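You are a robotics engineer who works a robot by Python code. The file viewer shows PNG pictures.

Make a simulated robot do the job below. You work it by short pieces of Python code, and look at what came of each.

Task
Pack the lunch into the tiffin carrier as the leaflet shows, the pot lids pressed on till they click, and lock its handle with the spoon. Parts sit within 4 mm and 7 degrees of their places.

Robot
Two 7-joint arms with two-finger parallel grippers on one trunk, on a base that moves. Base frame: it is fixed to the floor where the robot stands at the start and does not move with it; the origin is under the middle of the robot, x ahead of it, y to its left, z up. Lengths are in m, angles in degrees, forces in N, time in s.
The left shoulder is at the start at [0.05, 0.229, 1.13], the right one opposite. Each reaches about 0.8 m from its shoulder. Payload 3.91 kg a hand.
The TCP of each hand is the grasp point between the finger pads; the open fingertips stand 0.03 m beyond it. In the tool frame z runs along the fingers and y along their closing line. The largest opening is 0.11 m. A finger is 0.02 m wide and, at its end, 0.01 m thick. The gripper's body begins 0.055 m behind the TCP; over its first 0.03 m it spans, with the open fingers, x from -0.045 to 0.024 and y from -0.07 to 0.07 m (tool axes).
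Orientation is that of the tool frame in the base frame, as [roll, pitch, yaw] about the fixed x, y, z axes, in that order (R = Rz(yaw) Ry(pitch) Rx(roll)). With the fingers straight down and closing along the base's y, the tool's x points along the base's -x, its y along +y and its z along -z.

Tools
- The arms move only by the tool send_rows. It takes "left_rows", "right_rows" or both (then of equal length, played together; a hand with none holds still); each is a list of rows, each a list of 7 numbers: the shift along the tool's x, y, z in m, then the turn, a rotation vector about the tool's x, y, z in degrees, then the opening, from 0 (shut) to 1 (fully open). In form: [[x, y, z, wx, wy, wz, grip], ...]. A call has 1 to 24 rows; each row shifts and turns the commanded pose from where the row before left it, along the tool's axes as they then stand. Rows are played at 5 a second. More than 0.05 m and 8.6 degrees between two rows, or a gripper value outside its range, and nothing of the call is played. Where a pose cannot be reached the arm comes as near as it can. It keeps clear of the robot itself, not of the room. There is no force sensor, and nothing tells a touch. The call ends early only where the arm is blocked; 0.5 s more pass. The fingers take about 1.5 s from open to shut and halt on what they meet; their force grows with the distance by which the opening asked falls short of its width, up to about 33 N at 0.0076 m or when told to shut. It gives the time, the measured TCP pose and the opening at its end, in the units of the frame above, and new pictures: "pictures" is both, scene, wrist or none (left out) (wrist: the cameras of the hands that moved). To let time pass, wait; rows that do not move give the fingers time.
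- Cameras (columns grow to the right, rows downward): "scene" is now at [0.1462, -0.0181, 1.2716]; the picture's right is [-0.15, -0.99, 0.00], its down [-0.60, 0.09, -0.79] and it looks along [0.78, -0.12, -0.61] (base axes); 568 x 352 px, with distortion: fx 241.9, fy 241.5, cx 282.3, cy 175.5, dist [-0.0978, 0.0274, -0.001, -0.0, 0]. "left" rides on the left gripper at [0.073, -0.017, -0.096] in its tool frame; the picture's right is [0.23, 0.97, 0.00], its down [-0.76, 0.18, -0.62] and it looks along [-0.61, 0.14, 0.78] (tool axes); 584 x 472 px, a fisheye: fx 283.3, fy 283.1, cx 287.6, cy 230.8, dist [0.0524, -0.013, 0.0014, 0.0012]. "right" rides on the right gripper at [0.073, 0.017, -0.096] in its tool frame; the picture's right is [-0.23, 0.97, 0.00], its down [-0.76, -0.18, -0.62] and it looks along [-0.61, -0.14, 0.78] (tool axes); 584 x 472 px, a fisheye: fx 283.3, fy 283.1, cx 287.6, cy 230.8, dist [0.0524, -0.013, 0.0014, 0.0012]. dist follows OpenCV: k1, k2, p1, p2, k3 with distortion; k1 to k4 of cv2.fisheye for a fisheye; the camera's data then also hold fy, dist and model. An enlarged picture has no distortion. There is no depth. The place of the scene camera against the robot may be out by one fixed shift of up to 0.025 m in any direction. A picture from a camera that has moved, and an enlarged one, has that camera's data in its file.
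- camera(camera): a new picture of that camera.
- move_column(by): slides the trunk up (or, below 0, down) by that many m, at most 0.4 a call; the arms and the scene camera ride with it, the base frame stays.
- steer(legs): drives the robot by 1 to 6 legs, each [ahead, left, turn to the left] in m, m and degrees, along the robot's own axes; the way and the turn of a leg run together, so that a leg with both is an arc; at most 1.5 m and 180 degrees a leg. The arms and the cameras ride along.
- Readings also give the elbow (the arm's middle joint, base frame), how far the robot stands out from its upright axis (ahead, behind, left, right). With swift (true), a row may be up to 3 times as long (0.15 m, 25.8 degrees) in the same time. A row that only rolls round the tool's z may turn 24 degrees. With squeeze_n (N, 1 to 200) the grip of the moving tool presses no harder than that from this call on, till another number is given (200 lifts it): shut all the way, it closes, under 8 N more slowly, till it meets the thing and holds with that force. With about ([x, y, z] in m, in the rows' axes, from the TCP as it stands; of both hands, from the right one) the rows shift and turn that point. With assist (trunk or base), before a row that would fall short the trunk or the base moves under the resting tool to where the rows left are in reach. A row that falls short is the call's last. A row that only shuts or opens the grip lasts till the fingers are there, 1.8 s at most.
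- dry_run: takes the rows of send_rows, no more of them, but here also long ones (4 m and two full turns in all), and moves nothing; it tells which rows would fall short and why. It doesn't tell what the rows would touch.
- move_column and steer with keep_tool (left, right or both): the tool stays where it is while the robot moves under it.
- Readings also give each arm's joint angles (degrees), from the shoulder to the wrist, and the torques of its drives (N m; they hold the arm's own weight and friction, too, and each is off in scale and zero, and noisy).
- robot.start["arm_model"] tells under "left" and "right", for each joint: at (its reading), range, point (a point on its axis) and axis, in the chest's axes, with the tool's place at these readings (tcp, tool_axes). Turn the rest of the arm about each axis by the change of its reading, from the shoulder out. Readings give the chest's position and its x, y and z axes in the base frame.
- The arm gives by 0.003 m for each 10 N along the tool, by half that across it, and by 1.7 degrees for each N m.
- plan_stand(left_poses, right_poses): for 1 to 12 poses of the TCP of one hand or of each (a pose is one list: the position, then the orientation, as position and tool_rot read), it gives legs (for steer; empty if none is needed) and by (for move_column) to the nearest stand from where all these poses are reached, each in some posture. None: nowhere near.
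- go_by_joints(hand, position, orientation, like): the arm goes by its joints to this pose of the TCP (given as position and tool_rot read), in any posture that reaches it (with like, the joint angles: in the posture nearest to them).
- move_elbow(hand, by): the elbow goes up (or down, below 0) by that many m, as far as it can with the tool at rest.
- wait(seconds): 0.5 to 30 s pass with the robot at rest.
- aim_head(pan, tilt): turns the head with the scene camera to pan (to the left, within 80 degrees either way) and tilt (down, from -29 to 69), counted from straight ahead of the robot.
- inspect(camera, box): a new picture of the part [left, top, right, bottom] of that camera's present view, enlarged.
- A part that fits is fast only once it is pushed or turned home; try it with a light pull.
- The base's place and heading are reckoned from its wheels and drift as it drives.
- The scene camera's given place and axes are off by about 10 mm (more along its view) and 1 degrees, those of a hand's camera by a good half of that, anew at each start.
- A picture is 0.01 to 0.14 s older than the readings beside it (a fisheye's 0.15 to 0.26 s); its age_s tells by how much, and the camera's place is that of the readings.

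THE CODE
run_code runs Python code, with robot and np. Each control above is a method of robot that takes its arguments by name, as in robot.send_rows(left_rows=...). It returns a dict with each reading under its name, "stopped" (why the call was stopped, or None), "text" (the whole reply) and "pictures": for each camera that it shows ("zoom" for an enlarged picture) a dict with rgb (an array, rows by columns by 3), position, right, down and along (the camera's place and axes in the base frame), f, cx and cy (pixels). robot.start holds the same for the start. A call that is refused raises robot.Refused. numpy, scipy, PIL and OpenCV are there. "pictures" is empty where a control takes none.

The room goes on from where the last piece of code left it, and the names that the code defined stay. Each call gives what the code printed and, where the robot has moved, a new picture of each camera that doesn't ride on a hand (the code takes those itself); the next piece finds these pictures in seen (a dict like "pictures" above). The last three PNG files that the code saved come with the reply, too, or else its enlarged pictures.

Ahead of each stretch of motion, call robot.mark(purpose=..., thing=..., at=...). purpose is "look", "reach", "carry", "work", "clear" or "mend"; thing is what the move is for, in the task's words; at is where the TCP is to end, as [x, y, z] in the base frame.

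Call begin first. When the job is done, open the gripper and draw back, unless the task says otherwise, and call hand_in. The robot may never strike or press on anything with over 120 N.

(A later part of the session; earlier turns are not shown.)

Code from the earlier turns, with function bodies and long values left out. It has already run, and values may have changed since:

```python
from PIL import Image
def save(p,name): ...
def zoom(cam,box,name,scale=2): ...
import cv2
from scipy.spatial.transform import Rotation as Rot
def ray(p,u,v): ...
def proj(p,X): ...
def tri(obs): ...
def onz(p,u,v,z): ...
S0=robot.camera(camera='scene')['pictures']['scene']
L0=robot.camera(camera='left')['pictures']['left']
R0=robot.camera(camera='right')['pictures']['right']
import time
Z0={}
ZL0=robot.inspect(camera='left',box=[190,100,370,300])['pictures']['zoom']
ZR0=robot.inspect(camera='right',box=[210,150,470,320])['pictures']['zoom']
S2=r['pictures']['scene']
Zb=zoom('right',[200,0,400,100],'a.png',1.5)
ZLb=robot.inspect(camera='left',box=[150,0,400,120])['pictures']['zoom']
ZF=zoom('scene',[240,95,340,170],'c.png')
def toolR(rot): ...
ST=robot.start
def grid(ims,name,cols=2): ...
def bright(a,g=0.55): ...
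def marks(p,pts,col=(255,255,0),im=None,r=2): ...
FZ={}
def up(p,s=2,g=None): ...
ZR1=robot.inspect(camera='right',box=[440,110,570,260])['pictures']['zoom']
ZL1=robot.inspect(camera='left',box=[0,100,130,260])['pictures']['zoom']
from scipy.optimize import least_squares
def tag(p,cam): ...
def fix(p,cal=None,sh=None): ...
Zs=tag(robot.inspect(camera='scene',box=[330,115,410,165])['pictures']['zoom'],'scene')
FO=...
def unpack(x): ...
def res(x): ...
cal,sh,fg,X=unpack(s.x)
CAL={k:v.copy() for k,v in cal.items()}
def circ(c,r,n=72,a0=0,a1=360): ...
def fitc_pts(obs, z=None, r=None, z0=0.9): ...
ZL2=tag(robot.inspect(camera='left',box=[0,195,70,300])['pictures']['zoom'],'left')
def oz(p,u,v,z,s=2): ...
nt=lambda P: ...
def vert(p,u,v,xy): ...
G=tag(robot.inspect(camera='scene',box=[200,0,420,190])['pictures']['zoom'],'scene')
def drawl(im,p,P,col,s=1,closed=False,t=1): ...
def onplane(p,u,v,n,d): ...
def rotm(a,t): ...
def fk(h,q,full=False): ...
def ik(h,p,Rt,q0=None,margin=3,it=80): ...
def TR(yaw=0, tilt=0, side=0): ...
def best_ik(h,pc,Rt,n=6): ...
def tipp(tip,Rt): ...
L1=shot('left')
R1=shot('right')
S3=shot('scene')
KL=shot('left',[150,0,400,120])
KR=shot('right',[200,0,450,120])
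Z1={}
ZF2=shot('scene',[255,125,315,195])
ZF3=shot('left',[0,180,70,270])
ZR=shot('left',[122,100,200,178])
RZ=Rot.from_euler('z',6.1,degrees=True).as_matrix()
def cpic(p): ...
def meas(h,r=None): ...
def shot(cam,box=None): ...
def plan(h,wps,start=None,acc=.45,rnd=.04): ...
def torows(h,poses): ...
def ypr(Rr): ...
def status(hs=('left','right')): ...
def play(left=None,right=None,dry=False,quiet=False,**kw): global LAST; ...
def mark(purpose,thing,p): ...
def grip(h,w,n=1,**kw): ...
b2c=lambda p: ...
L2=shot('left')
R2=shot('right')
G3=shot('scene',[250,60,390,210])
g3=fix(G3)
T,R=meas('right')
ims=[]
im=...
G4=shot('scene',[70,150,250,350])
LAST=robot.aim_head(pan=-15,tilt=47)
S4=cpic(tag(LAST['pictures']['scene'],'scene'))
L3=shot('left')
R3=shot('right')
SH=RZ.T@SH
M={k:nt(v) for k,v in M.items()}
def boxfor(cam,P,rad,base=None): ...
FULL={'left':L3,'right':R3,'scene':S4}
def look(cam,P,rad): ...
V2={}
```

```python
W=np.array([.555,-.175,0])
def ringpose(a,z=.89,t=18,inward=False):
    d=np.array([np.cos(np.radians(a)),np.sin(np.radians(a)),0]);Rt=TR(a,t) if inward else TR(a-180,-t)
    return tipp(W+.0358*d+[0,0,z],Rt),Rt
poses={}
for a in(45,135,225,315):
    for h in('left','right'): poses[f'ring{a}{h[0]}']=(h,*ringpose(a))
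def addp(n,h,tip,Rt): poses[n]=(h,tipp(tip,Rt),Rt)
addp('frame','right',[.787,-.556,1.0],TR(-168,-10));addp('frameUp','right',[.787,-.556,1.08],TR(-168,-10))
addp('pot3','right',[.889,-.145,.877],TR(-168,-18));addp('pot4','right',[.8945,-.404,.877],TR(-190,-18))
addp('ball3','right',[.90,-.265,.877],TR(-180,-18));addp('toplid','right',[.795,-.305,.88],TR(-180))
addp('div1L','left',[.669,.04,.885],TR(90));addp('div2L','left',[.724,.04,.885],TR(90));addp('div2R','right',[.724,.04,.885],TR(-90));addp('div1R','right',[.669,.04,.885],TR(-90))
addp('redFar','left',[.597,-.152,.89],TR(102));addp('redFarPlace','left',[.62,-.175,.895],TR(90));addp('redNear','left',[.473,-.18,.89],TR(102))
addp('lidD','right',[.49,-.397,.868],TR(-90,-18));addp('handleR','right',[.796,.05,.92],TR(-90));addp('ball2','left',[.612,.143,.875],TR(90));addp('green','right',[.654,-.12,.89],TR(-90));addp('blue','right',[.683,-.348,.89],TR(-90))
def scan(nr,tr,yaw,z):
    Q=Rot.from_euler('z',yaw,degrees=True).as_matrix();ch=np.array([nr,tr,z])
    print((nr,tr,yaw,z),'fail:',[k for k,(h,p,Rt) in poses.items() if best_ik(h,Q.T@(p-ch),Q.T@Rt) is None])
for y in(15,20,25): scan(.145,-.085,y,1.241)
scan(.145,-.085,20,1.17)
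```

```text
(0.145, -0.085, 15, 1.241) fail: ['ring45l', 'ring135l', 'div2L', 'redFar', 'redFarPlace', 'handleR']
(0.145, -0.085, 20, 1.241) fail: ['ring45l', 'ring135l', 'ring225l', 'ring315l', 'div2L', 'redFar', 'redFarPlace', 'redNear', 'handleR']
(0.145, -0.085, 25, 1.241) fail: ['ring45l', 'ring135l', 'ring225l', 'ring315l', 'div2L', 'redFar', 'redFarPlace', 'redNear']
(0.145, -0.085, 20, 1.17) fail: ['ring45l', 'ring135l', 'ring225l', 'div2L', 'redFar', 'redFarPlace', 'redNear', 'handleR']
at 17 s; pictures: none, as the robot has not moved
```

```python
addp('redNearPlace','left',[.492,-.175,.895],TR(90));addp('redNearHigh','left',[.492,-.175,1.10],TR(90));addp('ball2R','right',[.612,.143,.875],TR(-90));addp('ball1R','right',[.509,.126,.875],TR(-90));addp('lidAR','right',[.503,.052,.868],TR(-135,-18))
for tr,y,z in((-.085,12,1.241),(-.11,12,1.241),(-.11,15,1.241),(-.13,15,1.241),(-.11,12,1.19),(-.11,9,1.17)): scan(.145,tr,y,z)
```

```text
(0.145, -0.085, 12, 1.241) fail: ['ring135l', 'pot3', 'pot4', 'redFarPlace', 'handleR']
(0.145, -0.11, 12, 1.241) fail: ['pot3', 'ball3', 'div2R', 'handleR', 'ball2R']
(0.145, -0.11, 15, 1.241) fail: ['ring135l', 'redFarPlace', 'handleR', 'ball2R']
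code16:29: RuntimeWarning: divide by zero encountered in scalar divide
  q=np.clip(q+dq*min(1,.3/np.abs(dq).max()),lo,hi)
(0.145, -0.13, 15, 1.241) fail: ['pot3', 'div2R', 'handleR', 'ball2R']
(0.145, -0.11, 12, 1.19) fail: ['handleR', 'ball2R']
(0.145, -0.11, 9, 1.17) fail: ['pot3', 'div2R', 'handleR', 'ball2R']
at 17 s; pictures: none, as the robot has not moved
```

```python
mark('reach','red tin and carrier frame',[.505,-.067,1.05])
LAST=robot.steer(legs=[[-.010,-.053,16.5]]);print(LAST['text'])
LAST=robot.aim_head(pan=-25,tilt=47);S5=cpic(tag(LAST['pictures']['scene'],'scene'))
CMD={h:list(meas(h)) for h in('left','right')};status()
L4=shot('left');R4=shot('right');grid([L4['rgb'],R4['rgb']],'a.png');FULL={'left':L4,'right':R4,'scene':S5}
```

```text
time_s: 18.1
left_position: [0.505, -0.0095, 1.0517]
left_tool_rot: [179.9, 0.1, -57.3]
left_opening: 0.0303
left_joint angles: [110.8, 4.9, -110.4, 102.0, -72.1, 68.6, 12.5]
left_joint torques: [11.16, 2.26, 4.65, -1.59, -0.03, 0.07, -0.03]
left_elbow: [0.3919, 0.2491, 1.3467]
right_position: [0.6264, -0.2281, 1.1712]
right_tool_rot: [-180.0, -0.1, 40.0]
right_opening: 0.0404
right_joint angles: [120.7, 63.6, -104.2, 111.9, -72.6, 97.6, 27.8]
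right_joint torques: [9.54, -2.97, 5.88, -1.35, -0.08, -0.04, 0.02]
right_elbow: [0.4957, -0.4953, 1.3166]
trunk travel left (down, up): [-0.461, 0.042]
robot x, y, heading: [0.1512, -0.0932, 20.0]
stands out: [0.499, 0.295, 0.297, 0.565]
chest position: [0.1495, -0.0915, 1.2403]
chest axes: [[0.9391, 0.3436, -0.0002], [-0.3436, 0.9391, 0.0002], [0.0002, -0.0001, 1.0]]
head pan, tilt: [-15.0, 47.0]
left [ 0.501  -0.063   1.0518] [116.6   0.1  -0.1] err mm [0. 0. 0.] deg [0. 0. 0.] open 0.0303 q [110.8, 4.8, -110.4, 102.0, -72.1, 68.7, 12.5] elb [0.4137 0.2043 1.344 ]
right [ 0.5983 -0.2932  1.1713] [-146.1   -0.2    0. ] err mm [0. 0. 0.] deg [0. 0. 0.] open 0.0404 q [120.7, 63.6, -104.2, 111.9, -72.6, 97.5, 27.8] elb [ 0.4403 -0.5452  1.3166]
at 19 s; pictures: scene, a.png
```

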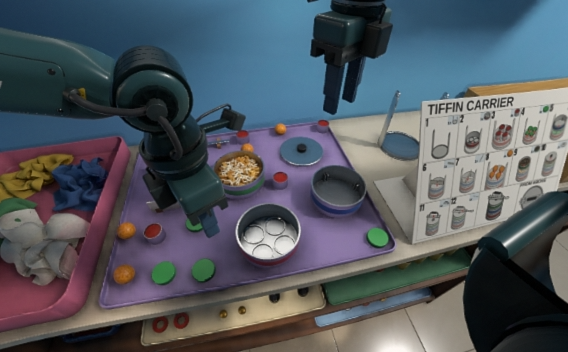

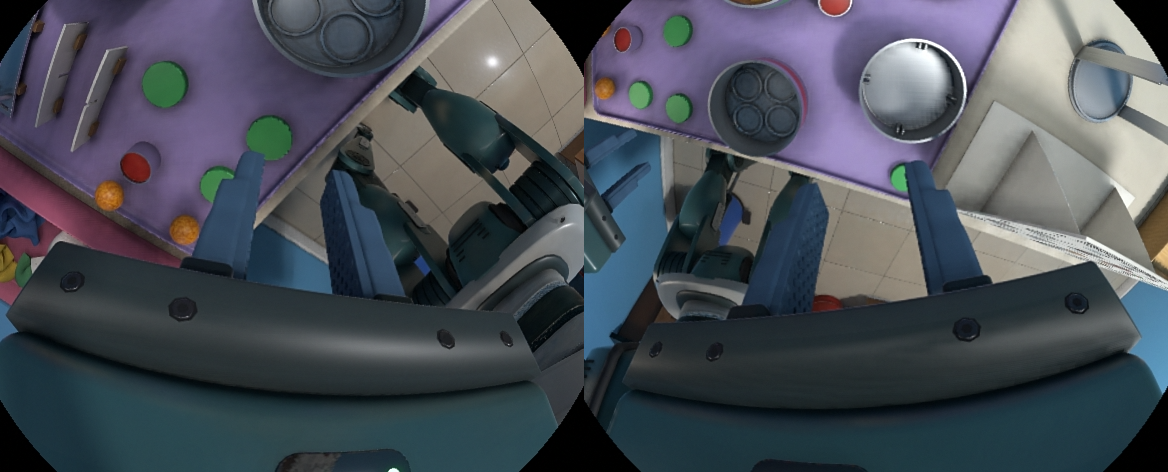

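```python
V3={}
V3['Lred']=shot('left',[245,0,435,100]);V3['Llids']=shot('left',[85,50,305,255]);V3['Ldiv']=shot('left',[25,15,140,160])
V3['Rred']=shot('right',[115,50,235,165]);V3['Rblue']=shot('right',[265,30,392,150]);V3['Rlids']=shot('right',[0,10,115,130]);V3['Rframe']=shot('right',[470,25,584,150])
V3['Sred']=shot('scene',[225,195,315,272]);V3['Sblue']=shot('scene',[300,158,400,252]);V3['Slids']=shot('scene',[105,212,225,292]);V3['Sfar']=shot('scene',[230,114,335,175]);V3['Sframe']=shot('scene',[365,85,450,165]);V3['Sgreen']=shot('scene',[205,138,300,202])
for p in list(Z0.values())+[ZL0,ZL1,ZL2,ZR0,ZR1,ZF,ZF2,ZF3,ZR,Zs]+list(Z1.values())+list(FZ.values()): p['st']=0
for p in V2.values(): p['st']=1
for p in V3.values(): p['st']=2
grid([bright(V3[k]['rgb'],.7) for k in('Llids','Rred','Rblue','Rframe')],'a.png');grid([bright(V3[k]['rgb'],.7) for k in('Sred','Sblue','Slids','Sfar','Sframe','Sgreen')],'b.png')
```

```text
at 19 s; pictures: a.png, b.png
```

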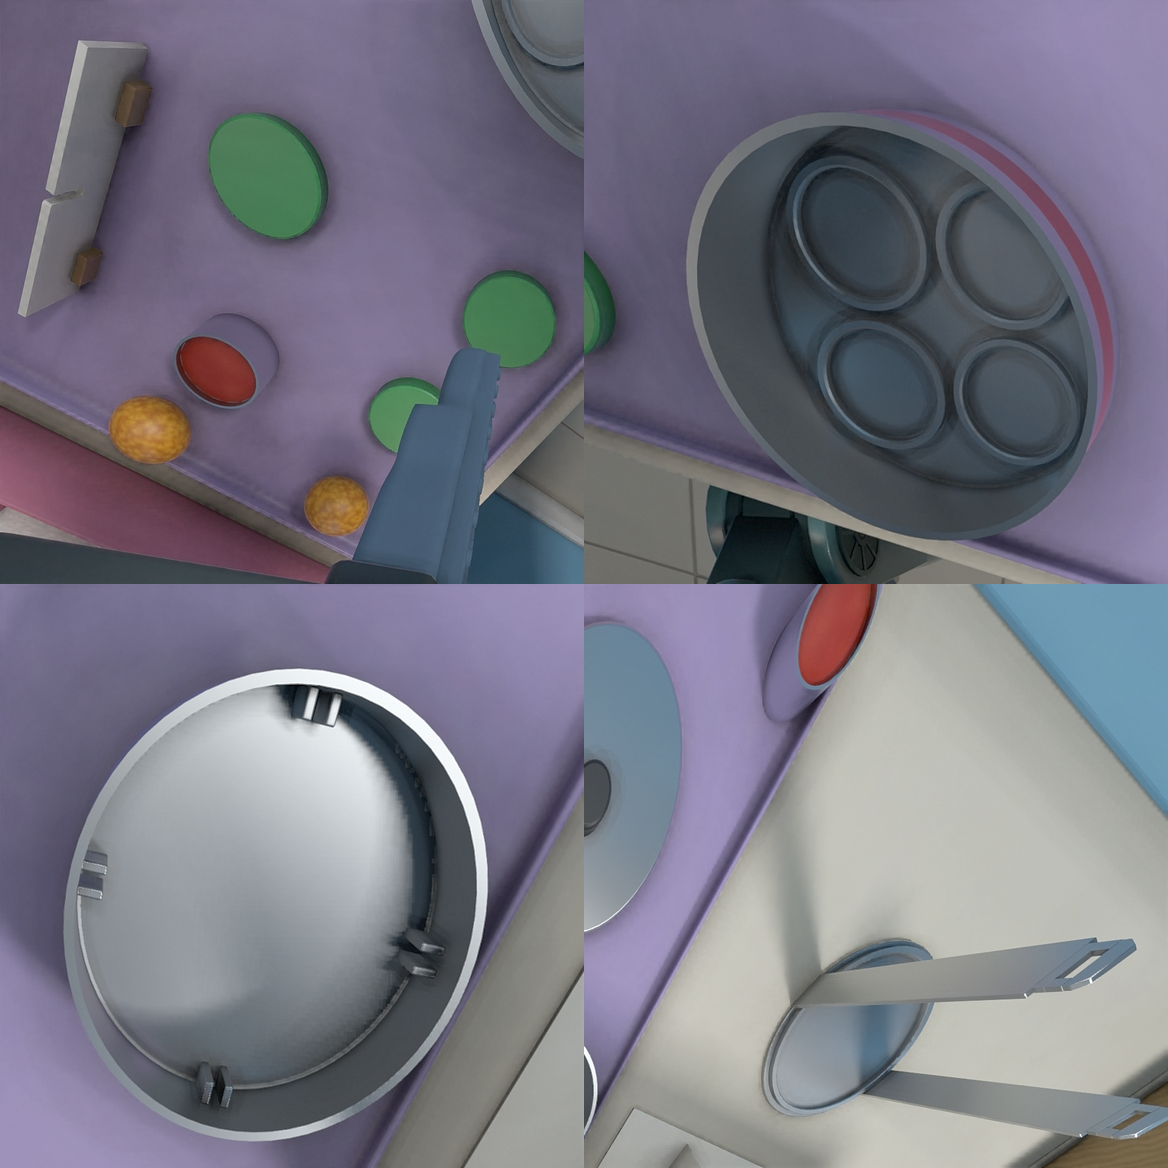

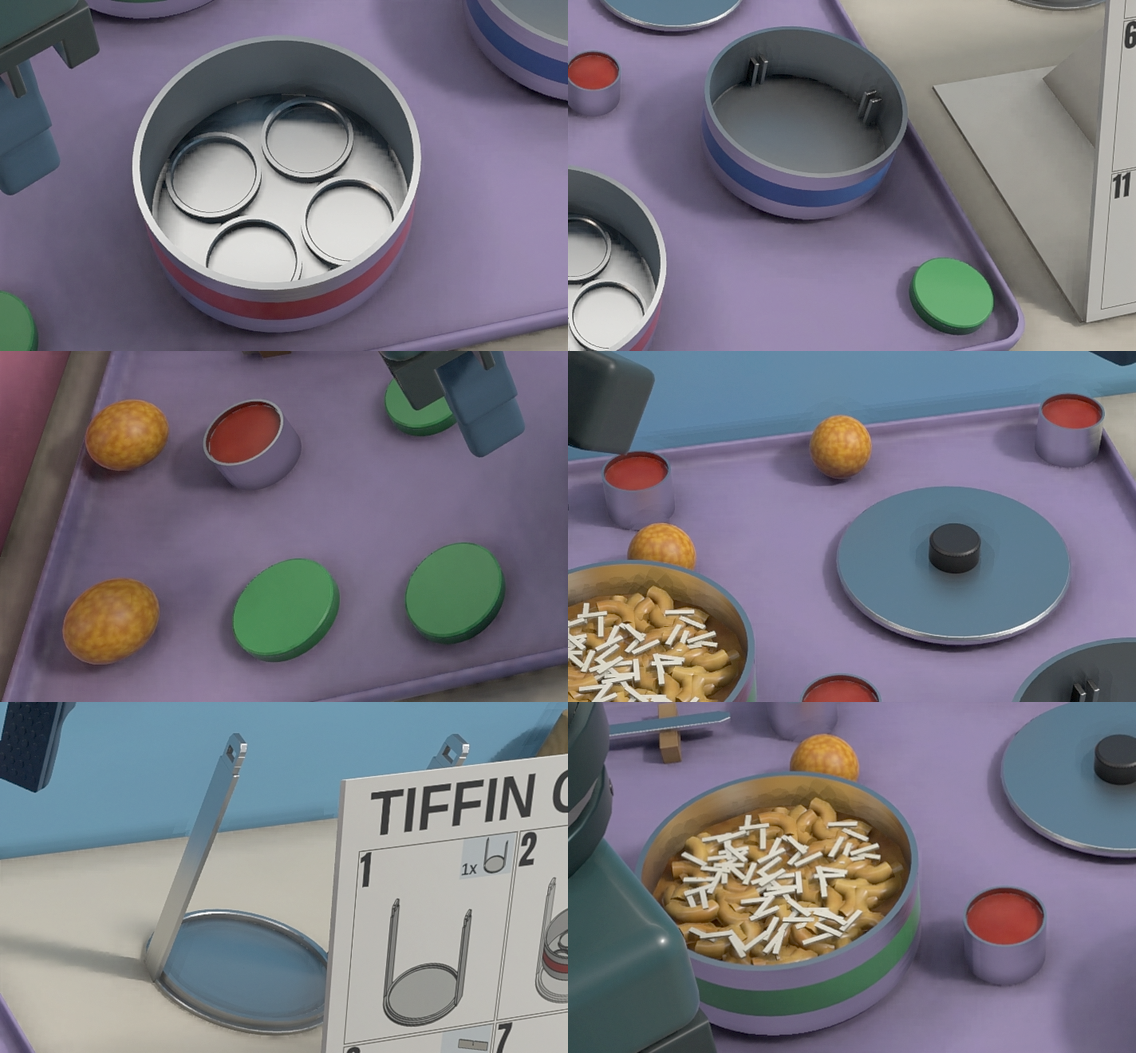

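```python
from skimage import measure as _m
```

```text
Traceback (most recent call last):
  File "code30", line 1, in <module>
    from skimage import measure as _m
ModuleNotFoundError: No module named 'skimage'
at 19 s; pictures: none, as the robot has not moved
```

```python
from scipy.ndimage import map_coordinates,gaussian_filter
PR={};SG={}
def par(n,v,s=None): PR[n]=np.atleast_1d(np.array(v,float));SG[n]=None if s is None else (PR[n].copy(),np.array(s,float))
for k in('left','right'): par('c'+k,np.zeros(6),[.004]*3+[np.radians(.5)]*3);PR['c'+k]=CAL[k].copy()
par('cscene',np.zeros(6),[.008]*3+[np.radians(.8)]*3);PR['cscene']=CAL['scene'].copy()
par('sh',np.zeros(3),.012);PR['sh']=RZ@SH
par('st0',[0,0,0],[.01,.01,.02]);par('st1',[0,0,0],[.01,.01,.02]);par('fg',[0,0,0],.001);PR['fg']=fg.copy()
HEAD={0:-6.0,1:-2.5,2:13.9}; CUR=2
def rz(a): c,s=np.cos(a),np.sin(a);return np.array([[c,-s,0],[s,c,0],[0,0,1]])
def fix(p,P=None):
    P=P or PR;c=P['c'+p['cam']];Mx=p.get('M')
    if Mx is None:
        u,_,vt=np.linalg.svd(np.stack([p['right'],p['down'],p['along']],1));Mx=p['M']=u@vt
    st=p.setdefault('st',CUR);o=p['position']+Mx@c[:3];M2=Mx@Rot.from_rotvec(c[3:]).as_matrix()
    if p['cam']=='scene': o=o+rz(np.radians(HEAD[st]))@P['sh']
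    if 'st%d'%st in P:
        s=P['st%d'%st];Q=rz(s[2]);c0=np.array([.6,-.15,0]);o=Q@(o-c0)+c0+[s[0],s[1],0];M2=Q@M2
    q={k:v for k,v in p.items() if k!='M'};q['position']=o;q['right'],q['down'],q['along']=M2.T;return q
def rays(f,uv):
    uv=np.atleast_2d(uv);d=np.outer((uv[:,0]-f['cx'])/f['f'],f['right'])+np.outer((uv[:,1]-f['cy'])/f['f'],f['down'])+f['along']
    return f['position'],d/np.linalg.norm(d,axis=1)[:,None]
def sdist(o,d,g):
    # signed distance of rays from the outline of a sphere ('s',c,r) or upright cylinder ('c',xy,z0,z1,r[,axes]); and the range
    if g[0]=='s':
        v=g[1]-o;t=d@v;return np.linalg.norm(v-d*t[:,None],axis=1)-g[2],t
    c=np.asarray(g[1])[:2];z0,z1,r=g[2:5]
    if len(g)>5: Q,t0=g[5];o=Q.T@(o-t0);d=d@Q
    dh=d[:,:2];t=(dh@(c-o[:2]))/np.maximum((dh*dh).sum(1),1e-12);ta=(z0-o[2])/d[:,2];tb=(z1-o[2])/d[:,2]
    t=np.clip(t,np.minimum(ta,tb),np.maximum(ta,tb));v=o[:2]+dh*t[:,None]-c;n=np.linalg.norm(v,axis=1);u=v/n[:,None]
    tang=np.stack([-u[:,1],u[:,0],0*n],1);nn=np.cross(d,tang);nn/=np.linalg.norm(nn,axis=1)[:,None]
    return (n-r)*np.abs((nn[:,:2]*u).sum(1)),t
def chroma(p,kind):
    a=gaussian_filter(p['rgb'].astype(float),(.7,.7,0))+2
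    if kind=='green': return (a[...,1]-.5*(a[...,0]+a[...,2]))/a.sum(2)-.07
    if kind=='orange': return (a[...,0]-a[...,2])/a.sum(2)-.13
    if kind=='red': return (a[...,0]-a[...,1]*.5-a[...,2]*.5)/a.sum(2)-.2
def blob(p,X,kind,n=48,rad=.02):
    f=fix(p);X=np.array(X)
    if (X-f['position'])@f['along']<=0: return None
    u,v=proj(f,X)[0];H,Wd=p['rgb'].shape[:2]
    if not(3<u<Wd-4 and 3<v<H-4): return None
    m=(cv2.resize(chroma(p,kind),None,fx=2,fy=2,interpolation=cv2.INTER_LINEAR)>0).astype(np.uint8)
    cs,_=cv2.findContours(m,cv2.RETR_EXTERNAL,cv2.CHAIN_APPROX_NONE)
    for c in cs:
        if len(c)>100 and cv2.pointPolygonTest(c,(2*float(u),2*float(v)),False)>0:
            q=(c[:,0].astype(float)+.5)/2-.5;q=q[(q[:,0]>2)&(q[:,1]>2)&(q[:,0]<Wd-3)&(q[:,1]<H-3)]
            return q[np.linspace(0,len(q)-1,n).astype(int)]
GEO={};OB=[];PT=[]
par('zt',.865);par('lid',[.0105,.021]);par('rb',.018)
for n in('lidA','lidB','lidC','lidD'): par(n,M[n][:2]);GEO[n]=lambda P,n=n:('c',P[n],P['zt'][0]+.0003,P['zt'][0]+P['lid'][0],P['lid'][1])
for n in('ball1','ball2','ball3','ball4'): par(n,M[n][:2]);GEO[n]=lambda P,n=n:('s',np.r_[P[n],P['zt'][0]+P['rb'][0]],P['rb'][0])
VIEWS=list(Z0.values())+[ZL0,ZL1,ZR0,ZR1]+list(Z1.values())+list(V2.values())+list(V3.values())
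for p in VIEWS:
    for n in GEO:
        q=blob(p,np.r_[PR[n],.875 if n[0]=='l' else .883],'green' if n[0]=='l' else 'orange')
        if q is not None: OB.append((p,n,q))
T0={h:(RZ.T@np.array(ST[h+'_position']),RZ.T@toolR(ST[h+'_tool_rot'])) for h in('left','right')}
def resid(P,ob,pt,free,fing=True):
    r=[];F={}
    for p,n,q in ob:
        f=F.get(id(p)) or F.setdefault(id(p),fix(p,P));s,t=sdist(*rays(f,q),GEO[n](P));r.append(s/t*1000/1.0*np.sqrt(12/len(q)))
    for p,fn,uv in pt:
        f=F.get(id(p)) or F.setdefault(id(p),fix(p,P));o,d=rays(f,uv);v=fn(P)-o;v/=np.linalg.norm(v);r.append(np.cross(v,d[0])*1000)
    if fing:
        P2={k:v for k,v in P.items() if k!='st0'}
        for h,p,sx,sy,u,v in FO:
            X=T0[h][0]+T0[h][1]@(np.array([sx*.01,sy*.055,.03])+P['fg']*[sx,sy,1]);r.append((proj(fix(p,P2),X)[0]-[u,v])/4)
    for k in free:
        if SG[k]: r.append((P[k]-SG[k][0])/SG[k][1])
    return r
def solve(free,ob,pt=(),fing=False,scale=1.,show=True):
    ix=np.cumsum([0]+[len(PR[k]) for k in free]);mk=lambda x:{**PR,**{k:x[ix[i]:ix[i+1]] for i,k in enumerate(free)}}
    s=least_squares(lambda x:np.concatenate(resid(mk(x),ob,pt,free,fing)),np.concatenate([PR[k] for k in free]),x_scale=.001,loss='cauchy',f_scale=scale,max_nfev=40,diff_step=None)
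    PR.update({k:np.array(v) for k,v in mk(s.x).items()})
    sd=np.sqrt(np.diag(np.linalg.pinv(s.jac.T@s.jac)))
    if show:
        for i,k in enumerate(free): print(k,PR[k],'+-',np.round(1e3*sd[ix[i]:ix[i+1]],1))
    return s
def report(ob):
    for p,n,q in ob:
        s,t=sdist(*rays(fix(p),q),GEO[n](PR));print(p['cam'][0],p['st'],n,'med %.2f mad %.2f'%(1e3*np.median(s),1e3*np.median(abs(s))),end=' | ')
    print()
t0=time.time();solve(list(PR),OB,fing=True,scale=3,show=False);solve(list(PR),OB,fing=True);report(OB);print(time.time()-t0)
```

```text
cleft [-0.0025  0.0013  0.0119 -0.0137 -0.0081 -0.0047] +- [0.3 0.7 1.1 0.9 0.9 0.8]
cright [ 0.0035  0.0003  0.0112  0.0026 -0.0058  0.0085] +- [0.3 0.7 1.1 1.2 0.6 0.5]
cscene [ 0.0229 -0.0026  0.014   0.0057  0.0178  0.0138] +- [1.5 3.3 2.7 1.2 1.4 0.7]
sh [ 0.0065  0.011  -0.0187] +- [1.2 1.3 3.9]
st0 [-0.0036  0.0078  0.0027] +- [0.9 0.4 0.6]
st1 [-0.0006  0.0046  0.0054] +- [0.2 0.2 0.6]
fg [-0.0006 -0.0001 -0.0001] +- [0.2 0.4 1. ]
zt [0.8628] +- [1.4]
lid [0.0098 0.0223] +- [0.2 0.1]
rb [0.0182] +- [0.]
lidA [0.5049 0.0585] +- [0.4 0.4]
lidB [ 0.4961 -0.0207] +- [0.4 0.3]
lidC [ 0.6122 -0.0043] +- [0.3 0.3]
lidD [ 0.4904 -0.3917] +- [0.5 0.3]
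ball1 [0.51   0.1314] +- [0.4 0.5]
ball2 [0.6117 0.1476] +- [0.4 0.5]
ball3 [ 0.9032 -0.2619] +- [0.8 0.5]
ball4 [ 0.825  -0.1475] +- [0.5 0.4]
s 0 lidA med -0.01 mad 0.10 | s 0 lidB med -0.07 mad 0.16 | s 0 lidC med -0.03 mad 0.20 | s 0 ball1 med 0.03 mad 0.13 | s 0 ball2 med 0.36 mad 0.40 | s 0 lidC med 0.09 mad 0.18 | s 0 ball4 med 28.04 mad 28.04 | s 0 ball3 med -0.37 mad 0.37 | s 0 ball4 med 30.05 mad 30.05 | s 0 lidD med 0.08 mad 0.35 | s 0 ball4 med 15.64 mad 15.64 | l 0 lidA med 0.03 mad 0.16 | l 0 lidB med 0.05 mad 0.23 | l 0 lidC med 0.19 mad 0.31 | l 0 ball1 med -0.00 mad 0.11 | l 0 ball2 med 0.20 mad 0.31 | l 0 lidD med 0.28 mad 0.38 | r 0 lidB med -0.13 mad 0.17 | r 0 lidD med -0.04 mad 0.27 | r 0 lidA med 0.03 mad 0.18 | r 0 lidB med 0.05 mad 0.16 | r 0 ball1 med -0.11 mad 0.14 | r 0 ball2 med 0.10 mad 0.34 | l 0 ball2 med 0.16 mad 0.26 | l 0 lidD med 0.15 mad 0.45 | r 0 ball4 med -2.55 mad 2.84 | l 0 lidB med -0.12 mad 0.34 | l 0 lidC med 0.02 mad 0.25 | l 0 ball4 med -0.50 mad 0.50 | l 1 lidC med 0.13 mad 0.53 | l 1 ball2 med 0.04 mad 0.40 | l 1 ball4 med -0.43 mad 0.43 | r 1 lidB med 0.12 mad 0.18 | r 1 lidD med 0.31 mad 0.40 | r 1 lidA med -0.35 mad 0.39 | r 1 lidB med -0.36 mad 0.36 | r 1 lidC med 0.08 mad 0.41 | r 1 ball1 med -0.22 mad 0.28 | r 1 ball2 med 27.93 mad 27.93 | s 1 lidD med 0.17 mad 0.30 | s 1 lidA med 0.04 mad 0.18 | s 1 lidB med -0.05 mad 0.16 | s 1 lidC med -0.05 mad 0.12 | s 1 ball1 med 0.06 mad 0.14 | s 1 ball2 med 0.19 mad 0.20 | s 1 ball3 med -0.44 mad 0.44 | l 2 lidB med 0.09 mad 0.22 | l 2 lidC med 0.05 mad 0.11 | l 2 ball1 med -0.07 mad 0.11 | l 2 ball2 med 0.12 mad 0.16 | l 2 lidC med -0.10 mad 0.24 | r 2 lidA med -0.35 mad 0.41 | r 2 lidB med -0.16 mad 0.30 | r 2 lidC med -0.15 mad 0.35 | r 2 ball1 med -0.09 mad 0.25 | r 2 ball2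 med 0.07 mad 0.31 | s 2 lidD med 0.02 mad 0.42 | s 2 lidA med 0.12 mad 0.18 | s 2 lidB med 0.03 mad 0.12 | s 2 ball1 med 0.03 mad 0.13 | s 2 ball2 med 0.45 mad 0.45 | s 2 ball3 med -0.24 mad 0.24 | s 2 ball4 med -0.45 mad 0.45 | s 2 ball4 med -0.39 mad 0.42 | 
17.49644899368286
at 19 s; pictures: none, as the robot has not moved
```

```python
OB=[o for o in OB if abs(np.median(sdist(*rays(fix(o[0]),o[2]),GEO[o[1]](PR))[0]))<.002]
def cpts(g,n=90,a0=0,a1=360,z=None):
    X=circ([g[1][0],g[1][1],g[3] if z is None else z],g[4],n,a0,a1)
    return X@g[5][0].T+g[5][1] if len(g)>5 else X
def smooth(p):
    if 'sm' not in p: p['sm']=gaussian_filter(np.sqrt(p['rgb'].astype(float)+4),(.7,.7,0))
    return p['sm']
def snap(p,uv,nrm,w,thr=.12):
    a=smooth(p);H,Wd=a.shape[:2];s=np.arange(-w-1,w+1.01,.5);out=[]
    for c,m in zip(uv,nrm):
        q=c+s[:,None]*m
        if q[:,0].min()<1 or q[:,1].min()<1 or q[:,0].max()>Wd-2 or q[:,1].max()>H-2: continue
        t=np.array([-m[1],m[0]]);v=sum(np.stack([map_coordinates(a[...,k],[q[:,1]+e*t[1],q[:,0]+e*t[0]],order=1) for k in range(3)],1) for e in(-1,0,1))/3
        gr=np.linalg.norm(v[2:]-v[:-2],axis=1);ss=s[1:-1];pk=[i for i in range(1,len(gr)-1) if gr[i]>=gr[i-1] and gr[i]>gr[i+1] and gr[i]>thr]
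        if not pk: continue
        i=max(pk,key=lambda i:gr[i]**.5*np.exp(-(ss[i]/w)**2));de=.5*(gr[i-1]-gr[i+1])/(gr[i-1]-2*gr[i]+gr[i+1]);out.append(c+(ss[i]+.5*de)*m)
    return np.array(out)
def edge_circ(p,g,wmm=1.,n=72,vis=None,a0=0,a1=360):
    f=fix(p);X=cpts(g,n,a0,a1)
    if ((X-f['position'])@f['along']).min()<.02: return np.zeros((0,2))
    uv=proj(f,X);t=proj(f,cpts(g,n,a0+1,a1+1))-uv;t/=np.linalg.norm(t,axis=1)[:,None];nr=np.stack([-t[:,1],t[:,0]],1)
    k=np.ones(n,bool) if vis is None else vis(f,X)
    w=max(1.5,wmm*1e-3*f['f']/((X.mean(0)-f['position'])@f['along']));return snap(p,uv[k],nr[k],w)
def through(g):
    def vis(f,X):
        o=f['position'];Y=X+(o-X)*((g[3]-X[:,2])/(o[2]-X[:,2]))[:,None];return np.hypot(*(Y[:,:2]-g[1][:2]).T)<g[4]-.0015
    return vis
def overlay(p,gs,s=2,g=.7,ob=()):
    im=up(p,s,g);f=fix(p)
    for q in gs:
        if isinstance(q,str): q=GEO[q](PR)
        if isinstance(q,np.ndarray): drawl(im,f,q,(255,60,60),s);continue
        if q[0]=='c':
            for z in {q[2],q[3]}:
                X=cpts(q,120,z=z)
                if ((X-f['position'])@f['along']).min()>.02:
                    for u,v in (proj(f,X)+.5)*s-.5:
                        if abs(u)<9e3 and abs(v)<9e3: cv2.circle(im,(int(u*16),int(v*16)),14,(255,255,0),-1,cv2.LINE_AA,4)
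    for pp,n,q in ob:
        if pp is p:
            for u,v in (q+.5)*s-.5: cv2.circle(im,(int(u*16),int(v*16)),20,(255,0,0),-1,cv2.LINE_AA,4)
    return im
def fitc(obs,z=None,r=None,z0=.9):
    O=[];Dd=[]
    for p,uv in obs:
        o,d=rays(fix(p),np.array(uv,float));O+=[o]*len(d);Dd+=list(d)
    O=np.array(O);Dd=np.array(Dd);Pz=lambda zz:O+Dd*((zz-O[:,2])/Dd[:,2])[:,None];m=Pz(z or z0).mean(0)
    f=lambda x:np.hypot(*(Pz(z or x[2])[:,:2]-x[:2]).T)-(r or x[3])
    s=least_squares(f,[m[0],m[1],z or z0,r or .04],x_scale=.001);return s.x,np.abs(f(s.x)).max()
print(fitc([(V3['Sred'],[(133,165),(280,35),(421,160),(280,288)]),(V3['Rred'],[(102,265),(255,112),(514,370),(375,540)]),(V2['Lred'],[(45,180),(540,190),(300,503)])]))
print(fitc([(V3['Sblue'],[(135,105),(230,27),(340,115),(245,190)]),(V3['Rblue'],[(64,335),(300,85),(488,290),(250,556)])]))
print(fitc([(V3['Sred'],[(165,178),(262,172),(212,132),(212,219)]),(V2['Lred'],[(143,315),(285,335),(210,239),(222,406)])],z0=.87))
print(fitc([(V3['Sred'],[(262,138),(354,138),(308,97),(308,178)]),(V2['Lred'],[(147,105),(308,120),(218,5),(240,227)])],z0=.87))
print(fitc([(V3['Slids'],[(203,88),(285,72),(252,48),(232,114)]),(V3['Llids'],[(175,355),(261,387),(200,332),(235,409)])]))
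```

```text
(array([ 0.5363, -0.1604,  0.9143,  0.0643]), np.float64(0.0005520073236568446))
(array([ 0.6182, -0.3422,  0.9094,  0.0664]), np.float64(0.0032345833744264335))
(array([ 0.5541, -0.1306,  0.8736,  0.0235]), np.float64(0.000430779177009729))
(array([ 0.5657, -0.1792,  0.8728,  0.023 ]), np.float64(0.00020078909561275365))
(array([0.5931, 0.0814, 0.892 , 0.0197]), np.float64(0.0005024217598659925))
at 19 s; pictures: none, as the robot has not moved
```

```python
par('tin',[.9143,.0643,.0618]);par('red',[.5363,-.1604]);par('blue',[.6195,-.342]);par('green',[.717,-.116])
par('ring',[.0348,.0233,.0205,.8735]);par('redyaw',np.radians(58.5));par('pot',[.892,.0195])
for n in('red','blue','green'):
    GEO[n]=lambda P,n=n:('c',P[n],P['tin'][0],P['tin'][0],P['tin'][1]);GEO[n+'I']=lambda P,n=n:('c',P[n],P['tin'][0],P['tin'][0],P['tin'][2])
for k in range(4):
    GEO['ring%d'%k]=lambda P,k=k:('c',P['red']+P['ring'][0]*np.array([np.cos(P['redyaw'][0]+k*np.pi/2),np.sin(P['redyaw'][0]+k*np.pi/2)]),P['ring'][3],P['ring'][3],P['ring'][1])
for n,xy in(('pot1',[.5931,.0814]),('pot2',onz(fix(V3['Sgreen']),437,214,.892)[:2]),('pot3',onz(fix(V3['Sfar']),68,119,.892)[:2]),('pot4',onz(fix(V3['Sfar']),504,60,.892)[:2])):
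    par(n,xy);GEO[n]=lambda P,n=n:('c',P[n],P['pot'][0],P['pot'][0],P['pot'][1])
PR['green']=fitc([(V3['Sgreen'],[(352,165),(210,70),(210,274),(100,105)])],z=.9143,r=.0643)[0][:2]
PR['blue']=fitc([(V3['Rblue'],[(64,335),(300,85),(488,290),(250,556)])],z=.9143,r=.0643)[0][:2]
OB0=list(OB)
def collect(views,names,w):
    ob=[]
    for p in views:
        for n in names:
            q=edge_circ(p,GEO[n](PR),w,vis=through(GEO['red'](PR)) if n.startswith('ring') else None)
            if len(q)>24: ob.append((p,n,q))
    return ob
NAMES=['red','redI','blue','blueI','green','greenI','ring0','ring1','ring2','ring3','pot1','pot2','pot3','pot4']
for w in(1.2,.8):
    OB=OB0+collect(VIEWS,NAMES,w);t0=time.time();s=solve(list(PR),OB,fing=True,show=w<1);print(len(OB),time.time()-t0)
grid([overlay(p,NAMES,1,ob=OB) for p in(V2['Lred'],V3['Rred'],V3['Rblue'],V3['Llids'])],'a.png')
grid([overlay(p,NAMES,1,ob=OB) for p in(V3['Sred'],V3['Sblue'],V3['Sfar'],V3['Sgreen'],Z0['C'],Z0['D'])],'b.png')
```

```text
211 25.60957360267639
code31:75: RuntimeWarning: invalid value encountered in sqrt
  sd=np.sqrt(np.diag(np.linalg.pinv(s.jac.T@s.jac)))
cleft [-0.0027  0.0015  0.0134 -0.0122 -0.0075 -0.0041] +- [0.2 0.7 0.9 0.4 0.4 0.4]
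cright [ 0.0034 -0.0004  0.0125  0.0026 -0.0057  0.0084] +- [0.1 0.7 0.9 0.4 0.3 0.3]
cscene [ 0.0248 -0.0004  0.0158  0.0046  0.0163  0.0138] +- [0.6 1.7 1.6 0.5 0.6 0.4]
sh [ 0.0072  0.0121 -0.0169] +- [0.6 0.6 2.4]
st0 [-0.0044  0.0082  0.0028] +- [0.5 0.2 0.3]
st1 [-0.0009  0.0047  0.0042] +- [0.1 0.1 0.3]
fg [-0.0007 -0.0006 -0.0002] +- [0.2 0.3 1. ]
zt [0.8612] +- [1.2]
lid [0.0098 0.0224] +- [0.2 0.1]
rb [0.0182] +- [0.]
lidA [0.5044 0.0589] +- [0.3 0.2]
lidB [ 0.4956 -0.0203] +- [0.3 0.2]
lidC [ 0.6119 -0.0037] +- [0.2 0.2]
lidD [ 0.4898 -0.3914] +- [0.3 0.2]
ball1 [0.5096 0.132 ] +- [0.3 0.3]
ball2 [0.6114 0.1482] +- [0.2 0.3]
ball3 [ 0.9024 -0.2613] +- [0.5 0.3]
ball4 [ 0.8248 -0.1469] +- [0.4 0.2]
tin [0.913  0.0644 0.0612] +- [1.2 0.1 0.1]
red [ 0.5358 -0.1596] +- [0.2 0.1]
blue [ 0.6186 -0.3411] +- [0.2 0.1]
green [ 0.7225 -0.1167] +- [0.1 0.1]
ring [   0.035     0.023  -166.0078    0.8717] +- [0.  0.  nan 1.2]
redyaw [1.0103] +- [0.9]
pot [0.8899 0.0187] +- [1.2 0. ]
pot1 [0.593  0.0826] +- [0.2 0.2]
pot2 [ 0.6894 -0.2165] +- [0.2 0.1]
pot3 [ 0.8903 -0.141 ] +- [0.4 0.3]
pot4 [ 0.8935 -0.4013] +- [0.3 0.2]
211 19.702248573303223
at 19 s; pictures: a.png, b.png
```

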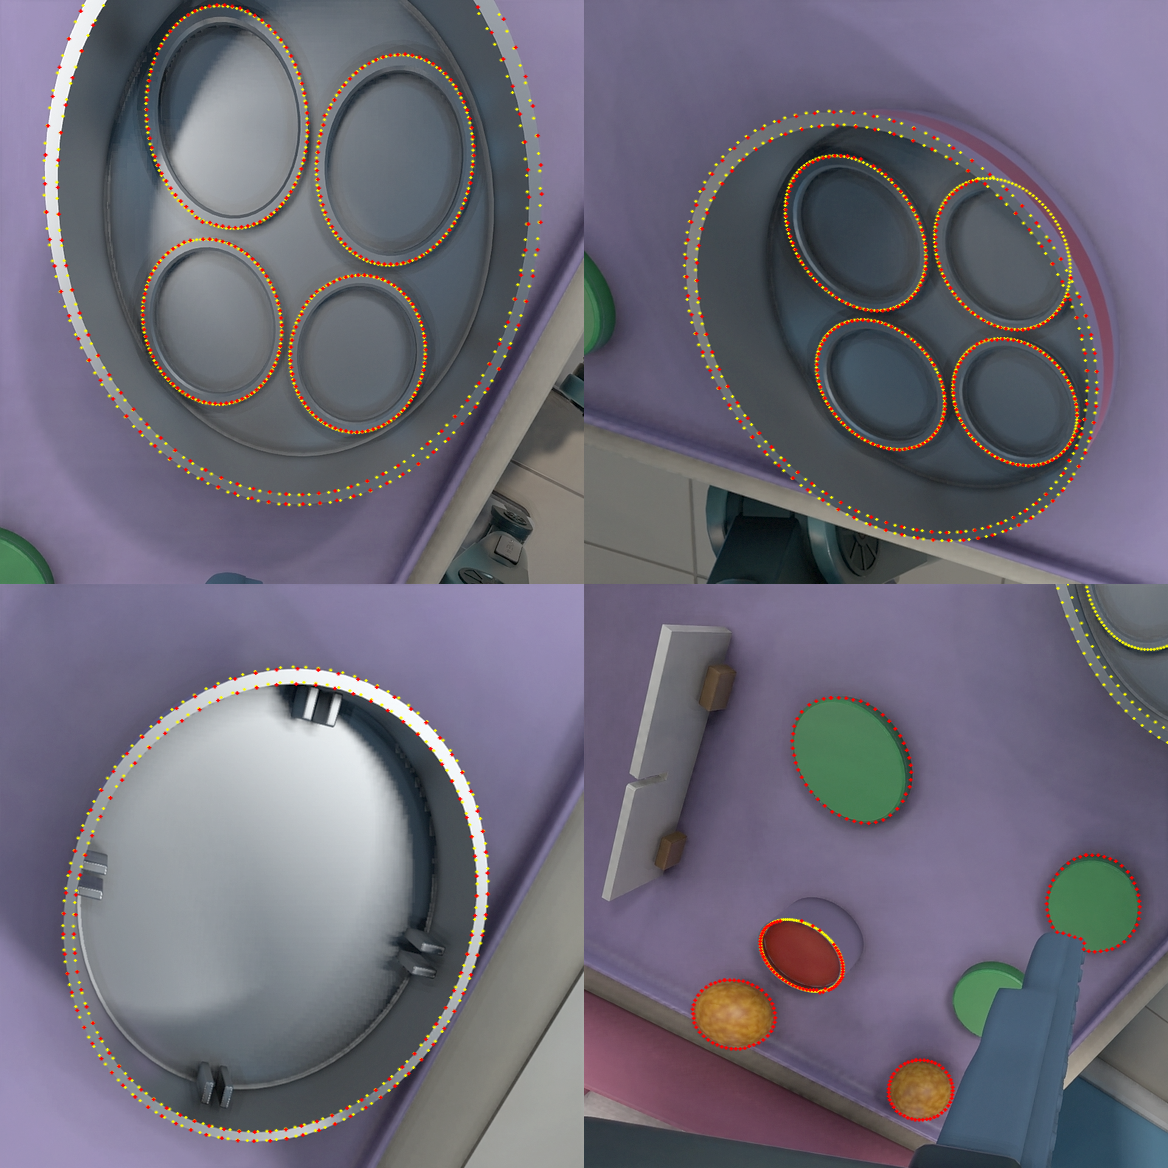

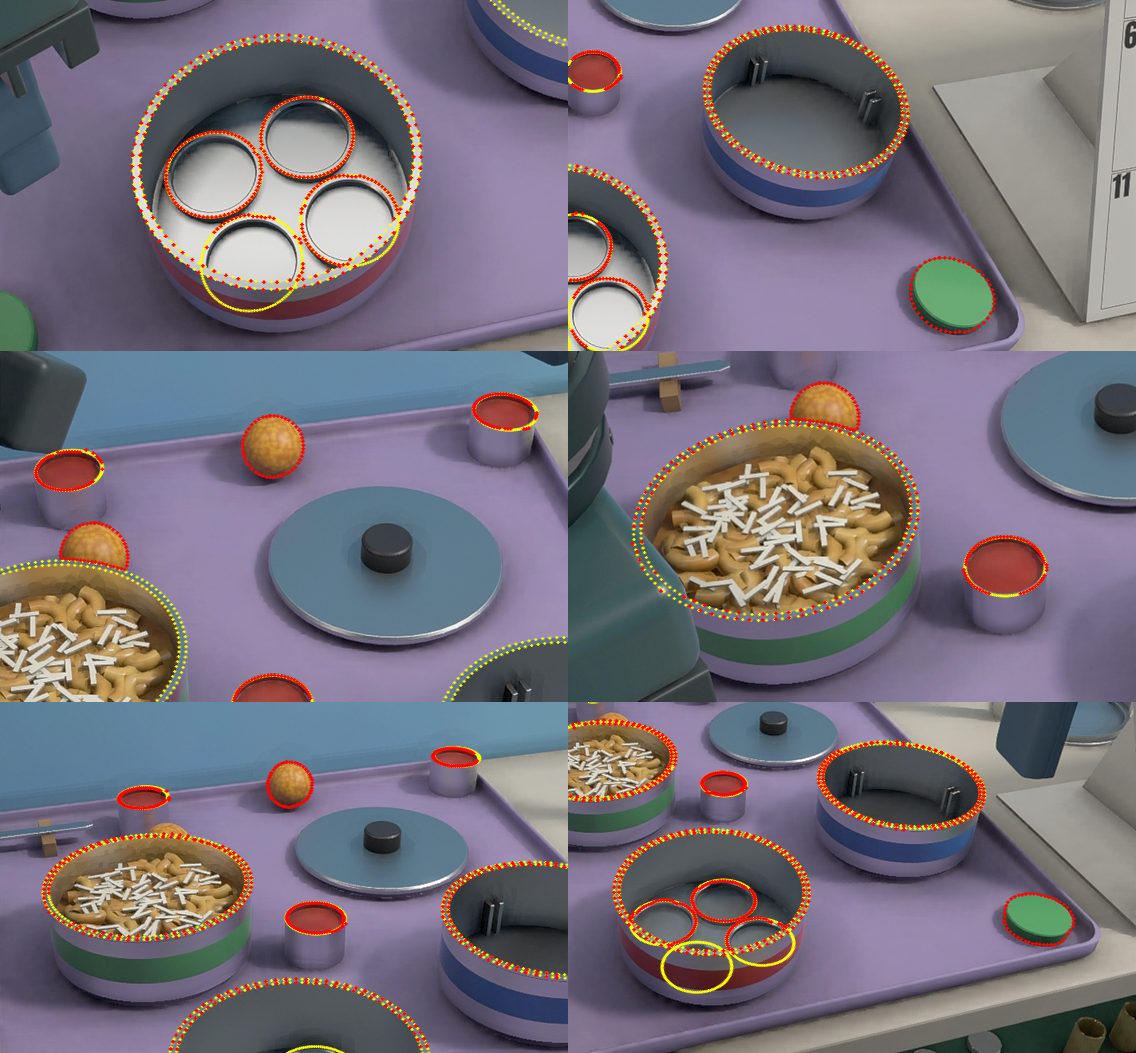

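```python
PR['ring'][2]=.0205
F1=shot('scene',[385,85,445,122]);F2=shot('right',[525,50,584,130]);F3=shot('scene',[370,122,430,165]);F4=shot('right',[475,32,555,130])
Image.fromarray(up(F1,2,.7)).save('a.png');grid([up(F2,1.25,.7),up(F4,1.25,.7)],'b.png');Image.fromarray(up(F3,2,.7)).save('c.png')
```

```text
at 19 s; pictures: a.png, b.png, c.png
```

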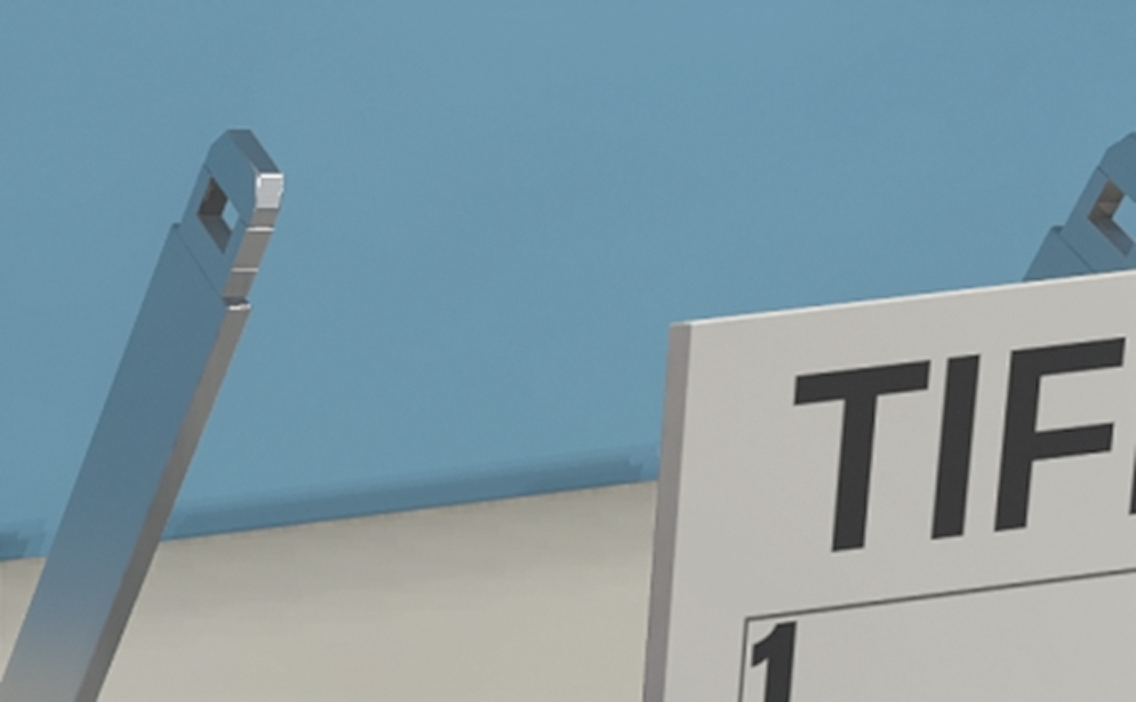

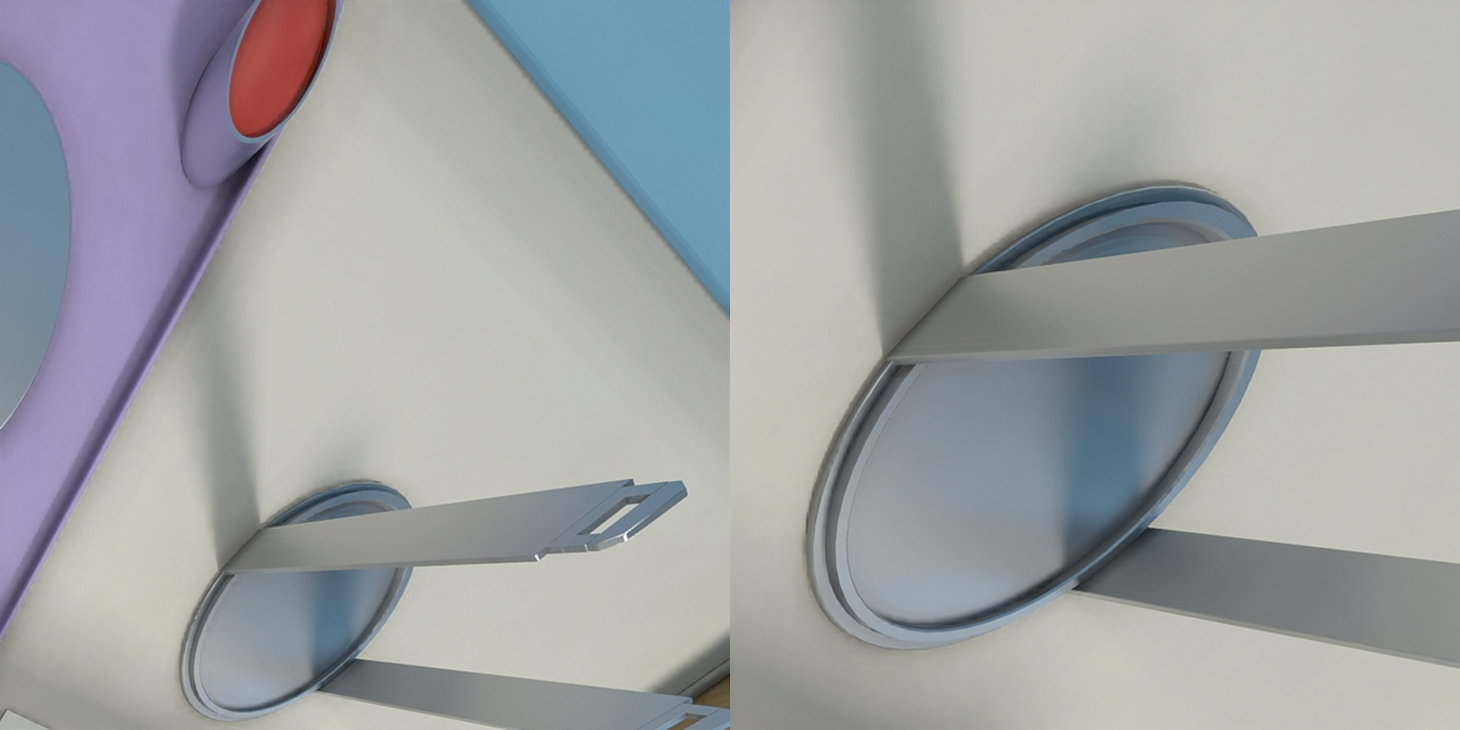

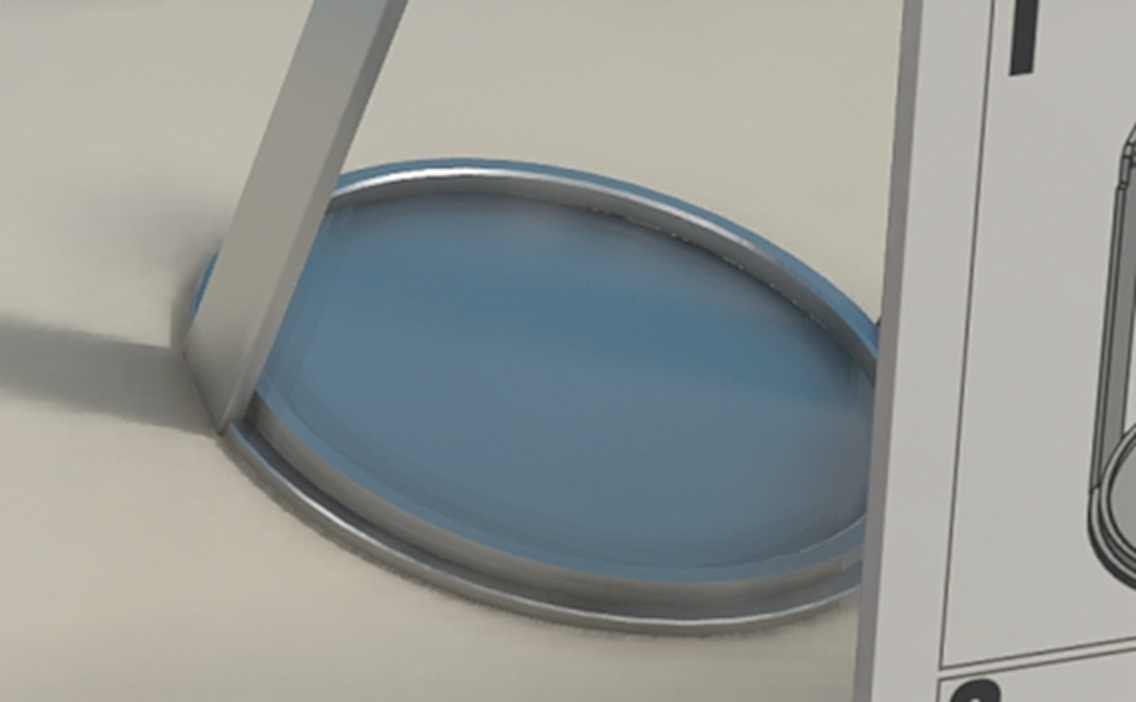

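```python
par('fr',[.772,-.615,.857,np.radians(-15)]);par('fd',[.07,.003,.012,.172,.19,.007])  # outer face, thickness, half width, shoulder, top, top half width
par('fring',[.064,.009])
def FR(P,l):
    f=P['fr'];return np.array(l,float)@rz(f[3]).T+f[:3]
def fp(sx,side,outer,lev):
    def fn(P):
        Ro,th,w,hs,ht,wt=P['fd'];return FR(P,[sx*(wt if lev==2 else w),side*(Ro if outer else Ro-th),[0,hs,ht][lev]])
    return fn
def PTs(p,s,L): return [(p,fn,np.array([(u+.5)/s-.5,(v+.5)/s-.5])) for fn,u,v in L]
PF=PTs(F1,2,[(fp(1,1,1,1),175,224),(fp(-1,1,1,1),229,307),(fp(-1,1,0,1),250,306),(fp(1,1,1,2),229,130),(fp(-1,1,1,2),257,174),(fp(1,-1,0,1),1052,227)])+PTs(F2,1.25,[(fp(1,1,1,1),631,479),(fp(-1,1,1,1),536,555),(fp(-1,1,0,1),539,561),(fp(1,1,1,2),683,481),(fp(-1,1,1,2),623,534),(fp(1,-1,0,1),690,697)])+PTs(F3,2,[(fp(1,1,1,0),186,352),(fp(-1,1,1,0),222,432)])+PTs(F4,1.25,[(fp(1,1,1,0),236,277),(fp(-1,1,1,0),158,359)])+PTs(V3['Rframe'],1,[(fp(1,-1,0,1),547,512),(fp(-1,-1,0,1),495,547)])
GEO['fring']=lambda P:('c',P['fr'][:2],P['fr'][2]+P['fring'][1],P['fr'][2]+P['fring'][1],P['fring'][0])
of=[(F3,'fring',np.array([(460,158),(700,212),(660,582),(350,175),(850,315),(400,512)])/2),(F4,'fring',np.array([(96,550),(450,201),(190,641),(150,400),(300,248)])/1.25)]
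s=solve(['fr','fd','fring'],of,PF);print(np.round(s.fun,1));print(np.degrees(PR['fr'][3]),FR(PR,[0,PR['fd'][0]-.0015,0]))
def strap(P,side,top=False):
    Ro,th,w,hs,ht,wt=P['fd'];return FR(P,[[sx*w,side*y,z] for z in(0,hs) for sx,y in((1,Ro),(-1,Ro),(-1,Ro-th),(1,Ro-th))])
def boxlines(V): return [V[[0,1,2,3,0]],V[[4,5,6,7,4]]]+[V[[i,i+4]] for i in range(4)]
fl=lambda:boxlines(strap(PR,1))+boxlines(strap(PR,-1))
ZF3['st']=0
grid([overlay(p,fl()+['fring'],1) for p in(V3['Rframe'],ZF3,V3['Sframe'],V2['Sframe'])],'a.png')
```

```text
fr [ 0.7729 -0.6174  0.8585 -0.2181] +- [0.4 0.9 1.  5.4]
fd [0.0674 0.0034 0.0125 0.1645 0.1826 0.0071] +- [0.7 0.6 0.3 0.8 0.9 0.5]
fring [0.0659 0.0069] +- [0.3 1. ]
[ 1.5  1.4 -2.7 -0.9 -0.1 -3.6  1.9 -4.  -0.2  0.3 -0.  -0.5 -0.4 -0.3
 -0.5 -0.2 -0.5 -0.5 -0.4 -0.1 -0.4 -0.2 -0.4 -0.3 -0.5  0.3 -2.3 -0.1
 -3.4  1.5  0.2  0.7  0.5  0.2  0.1  0.1  0.   0.   6.6 -0.5  4.7  1.8
  0.2  0.7 -1.9  0.1 -1.1  0.2  0.6 -0.3 -0.2  0.4 -0.6 -0.3 -0.2  0.
 -0.4  0.8 -0.7  4.6  1.   0.3  0.2 -0.6  1.1]
-12.498234146242035 [ 0.7871 -0.553   0.8585]
at 19 s; pictures: a.png
```

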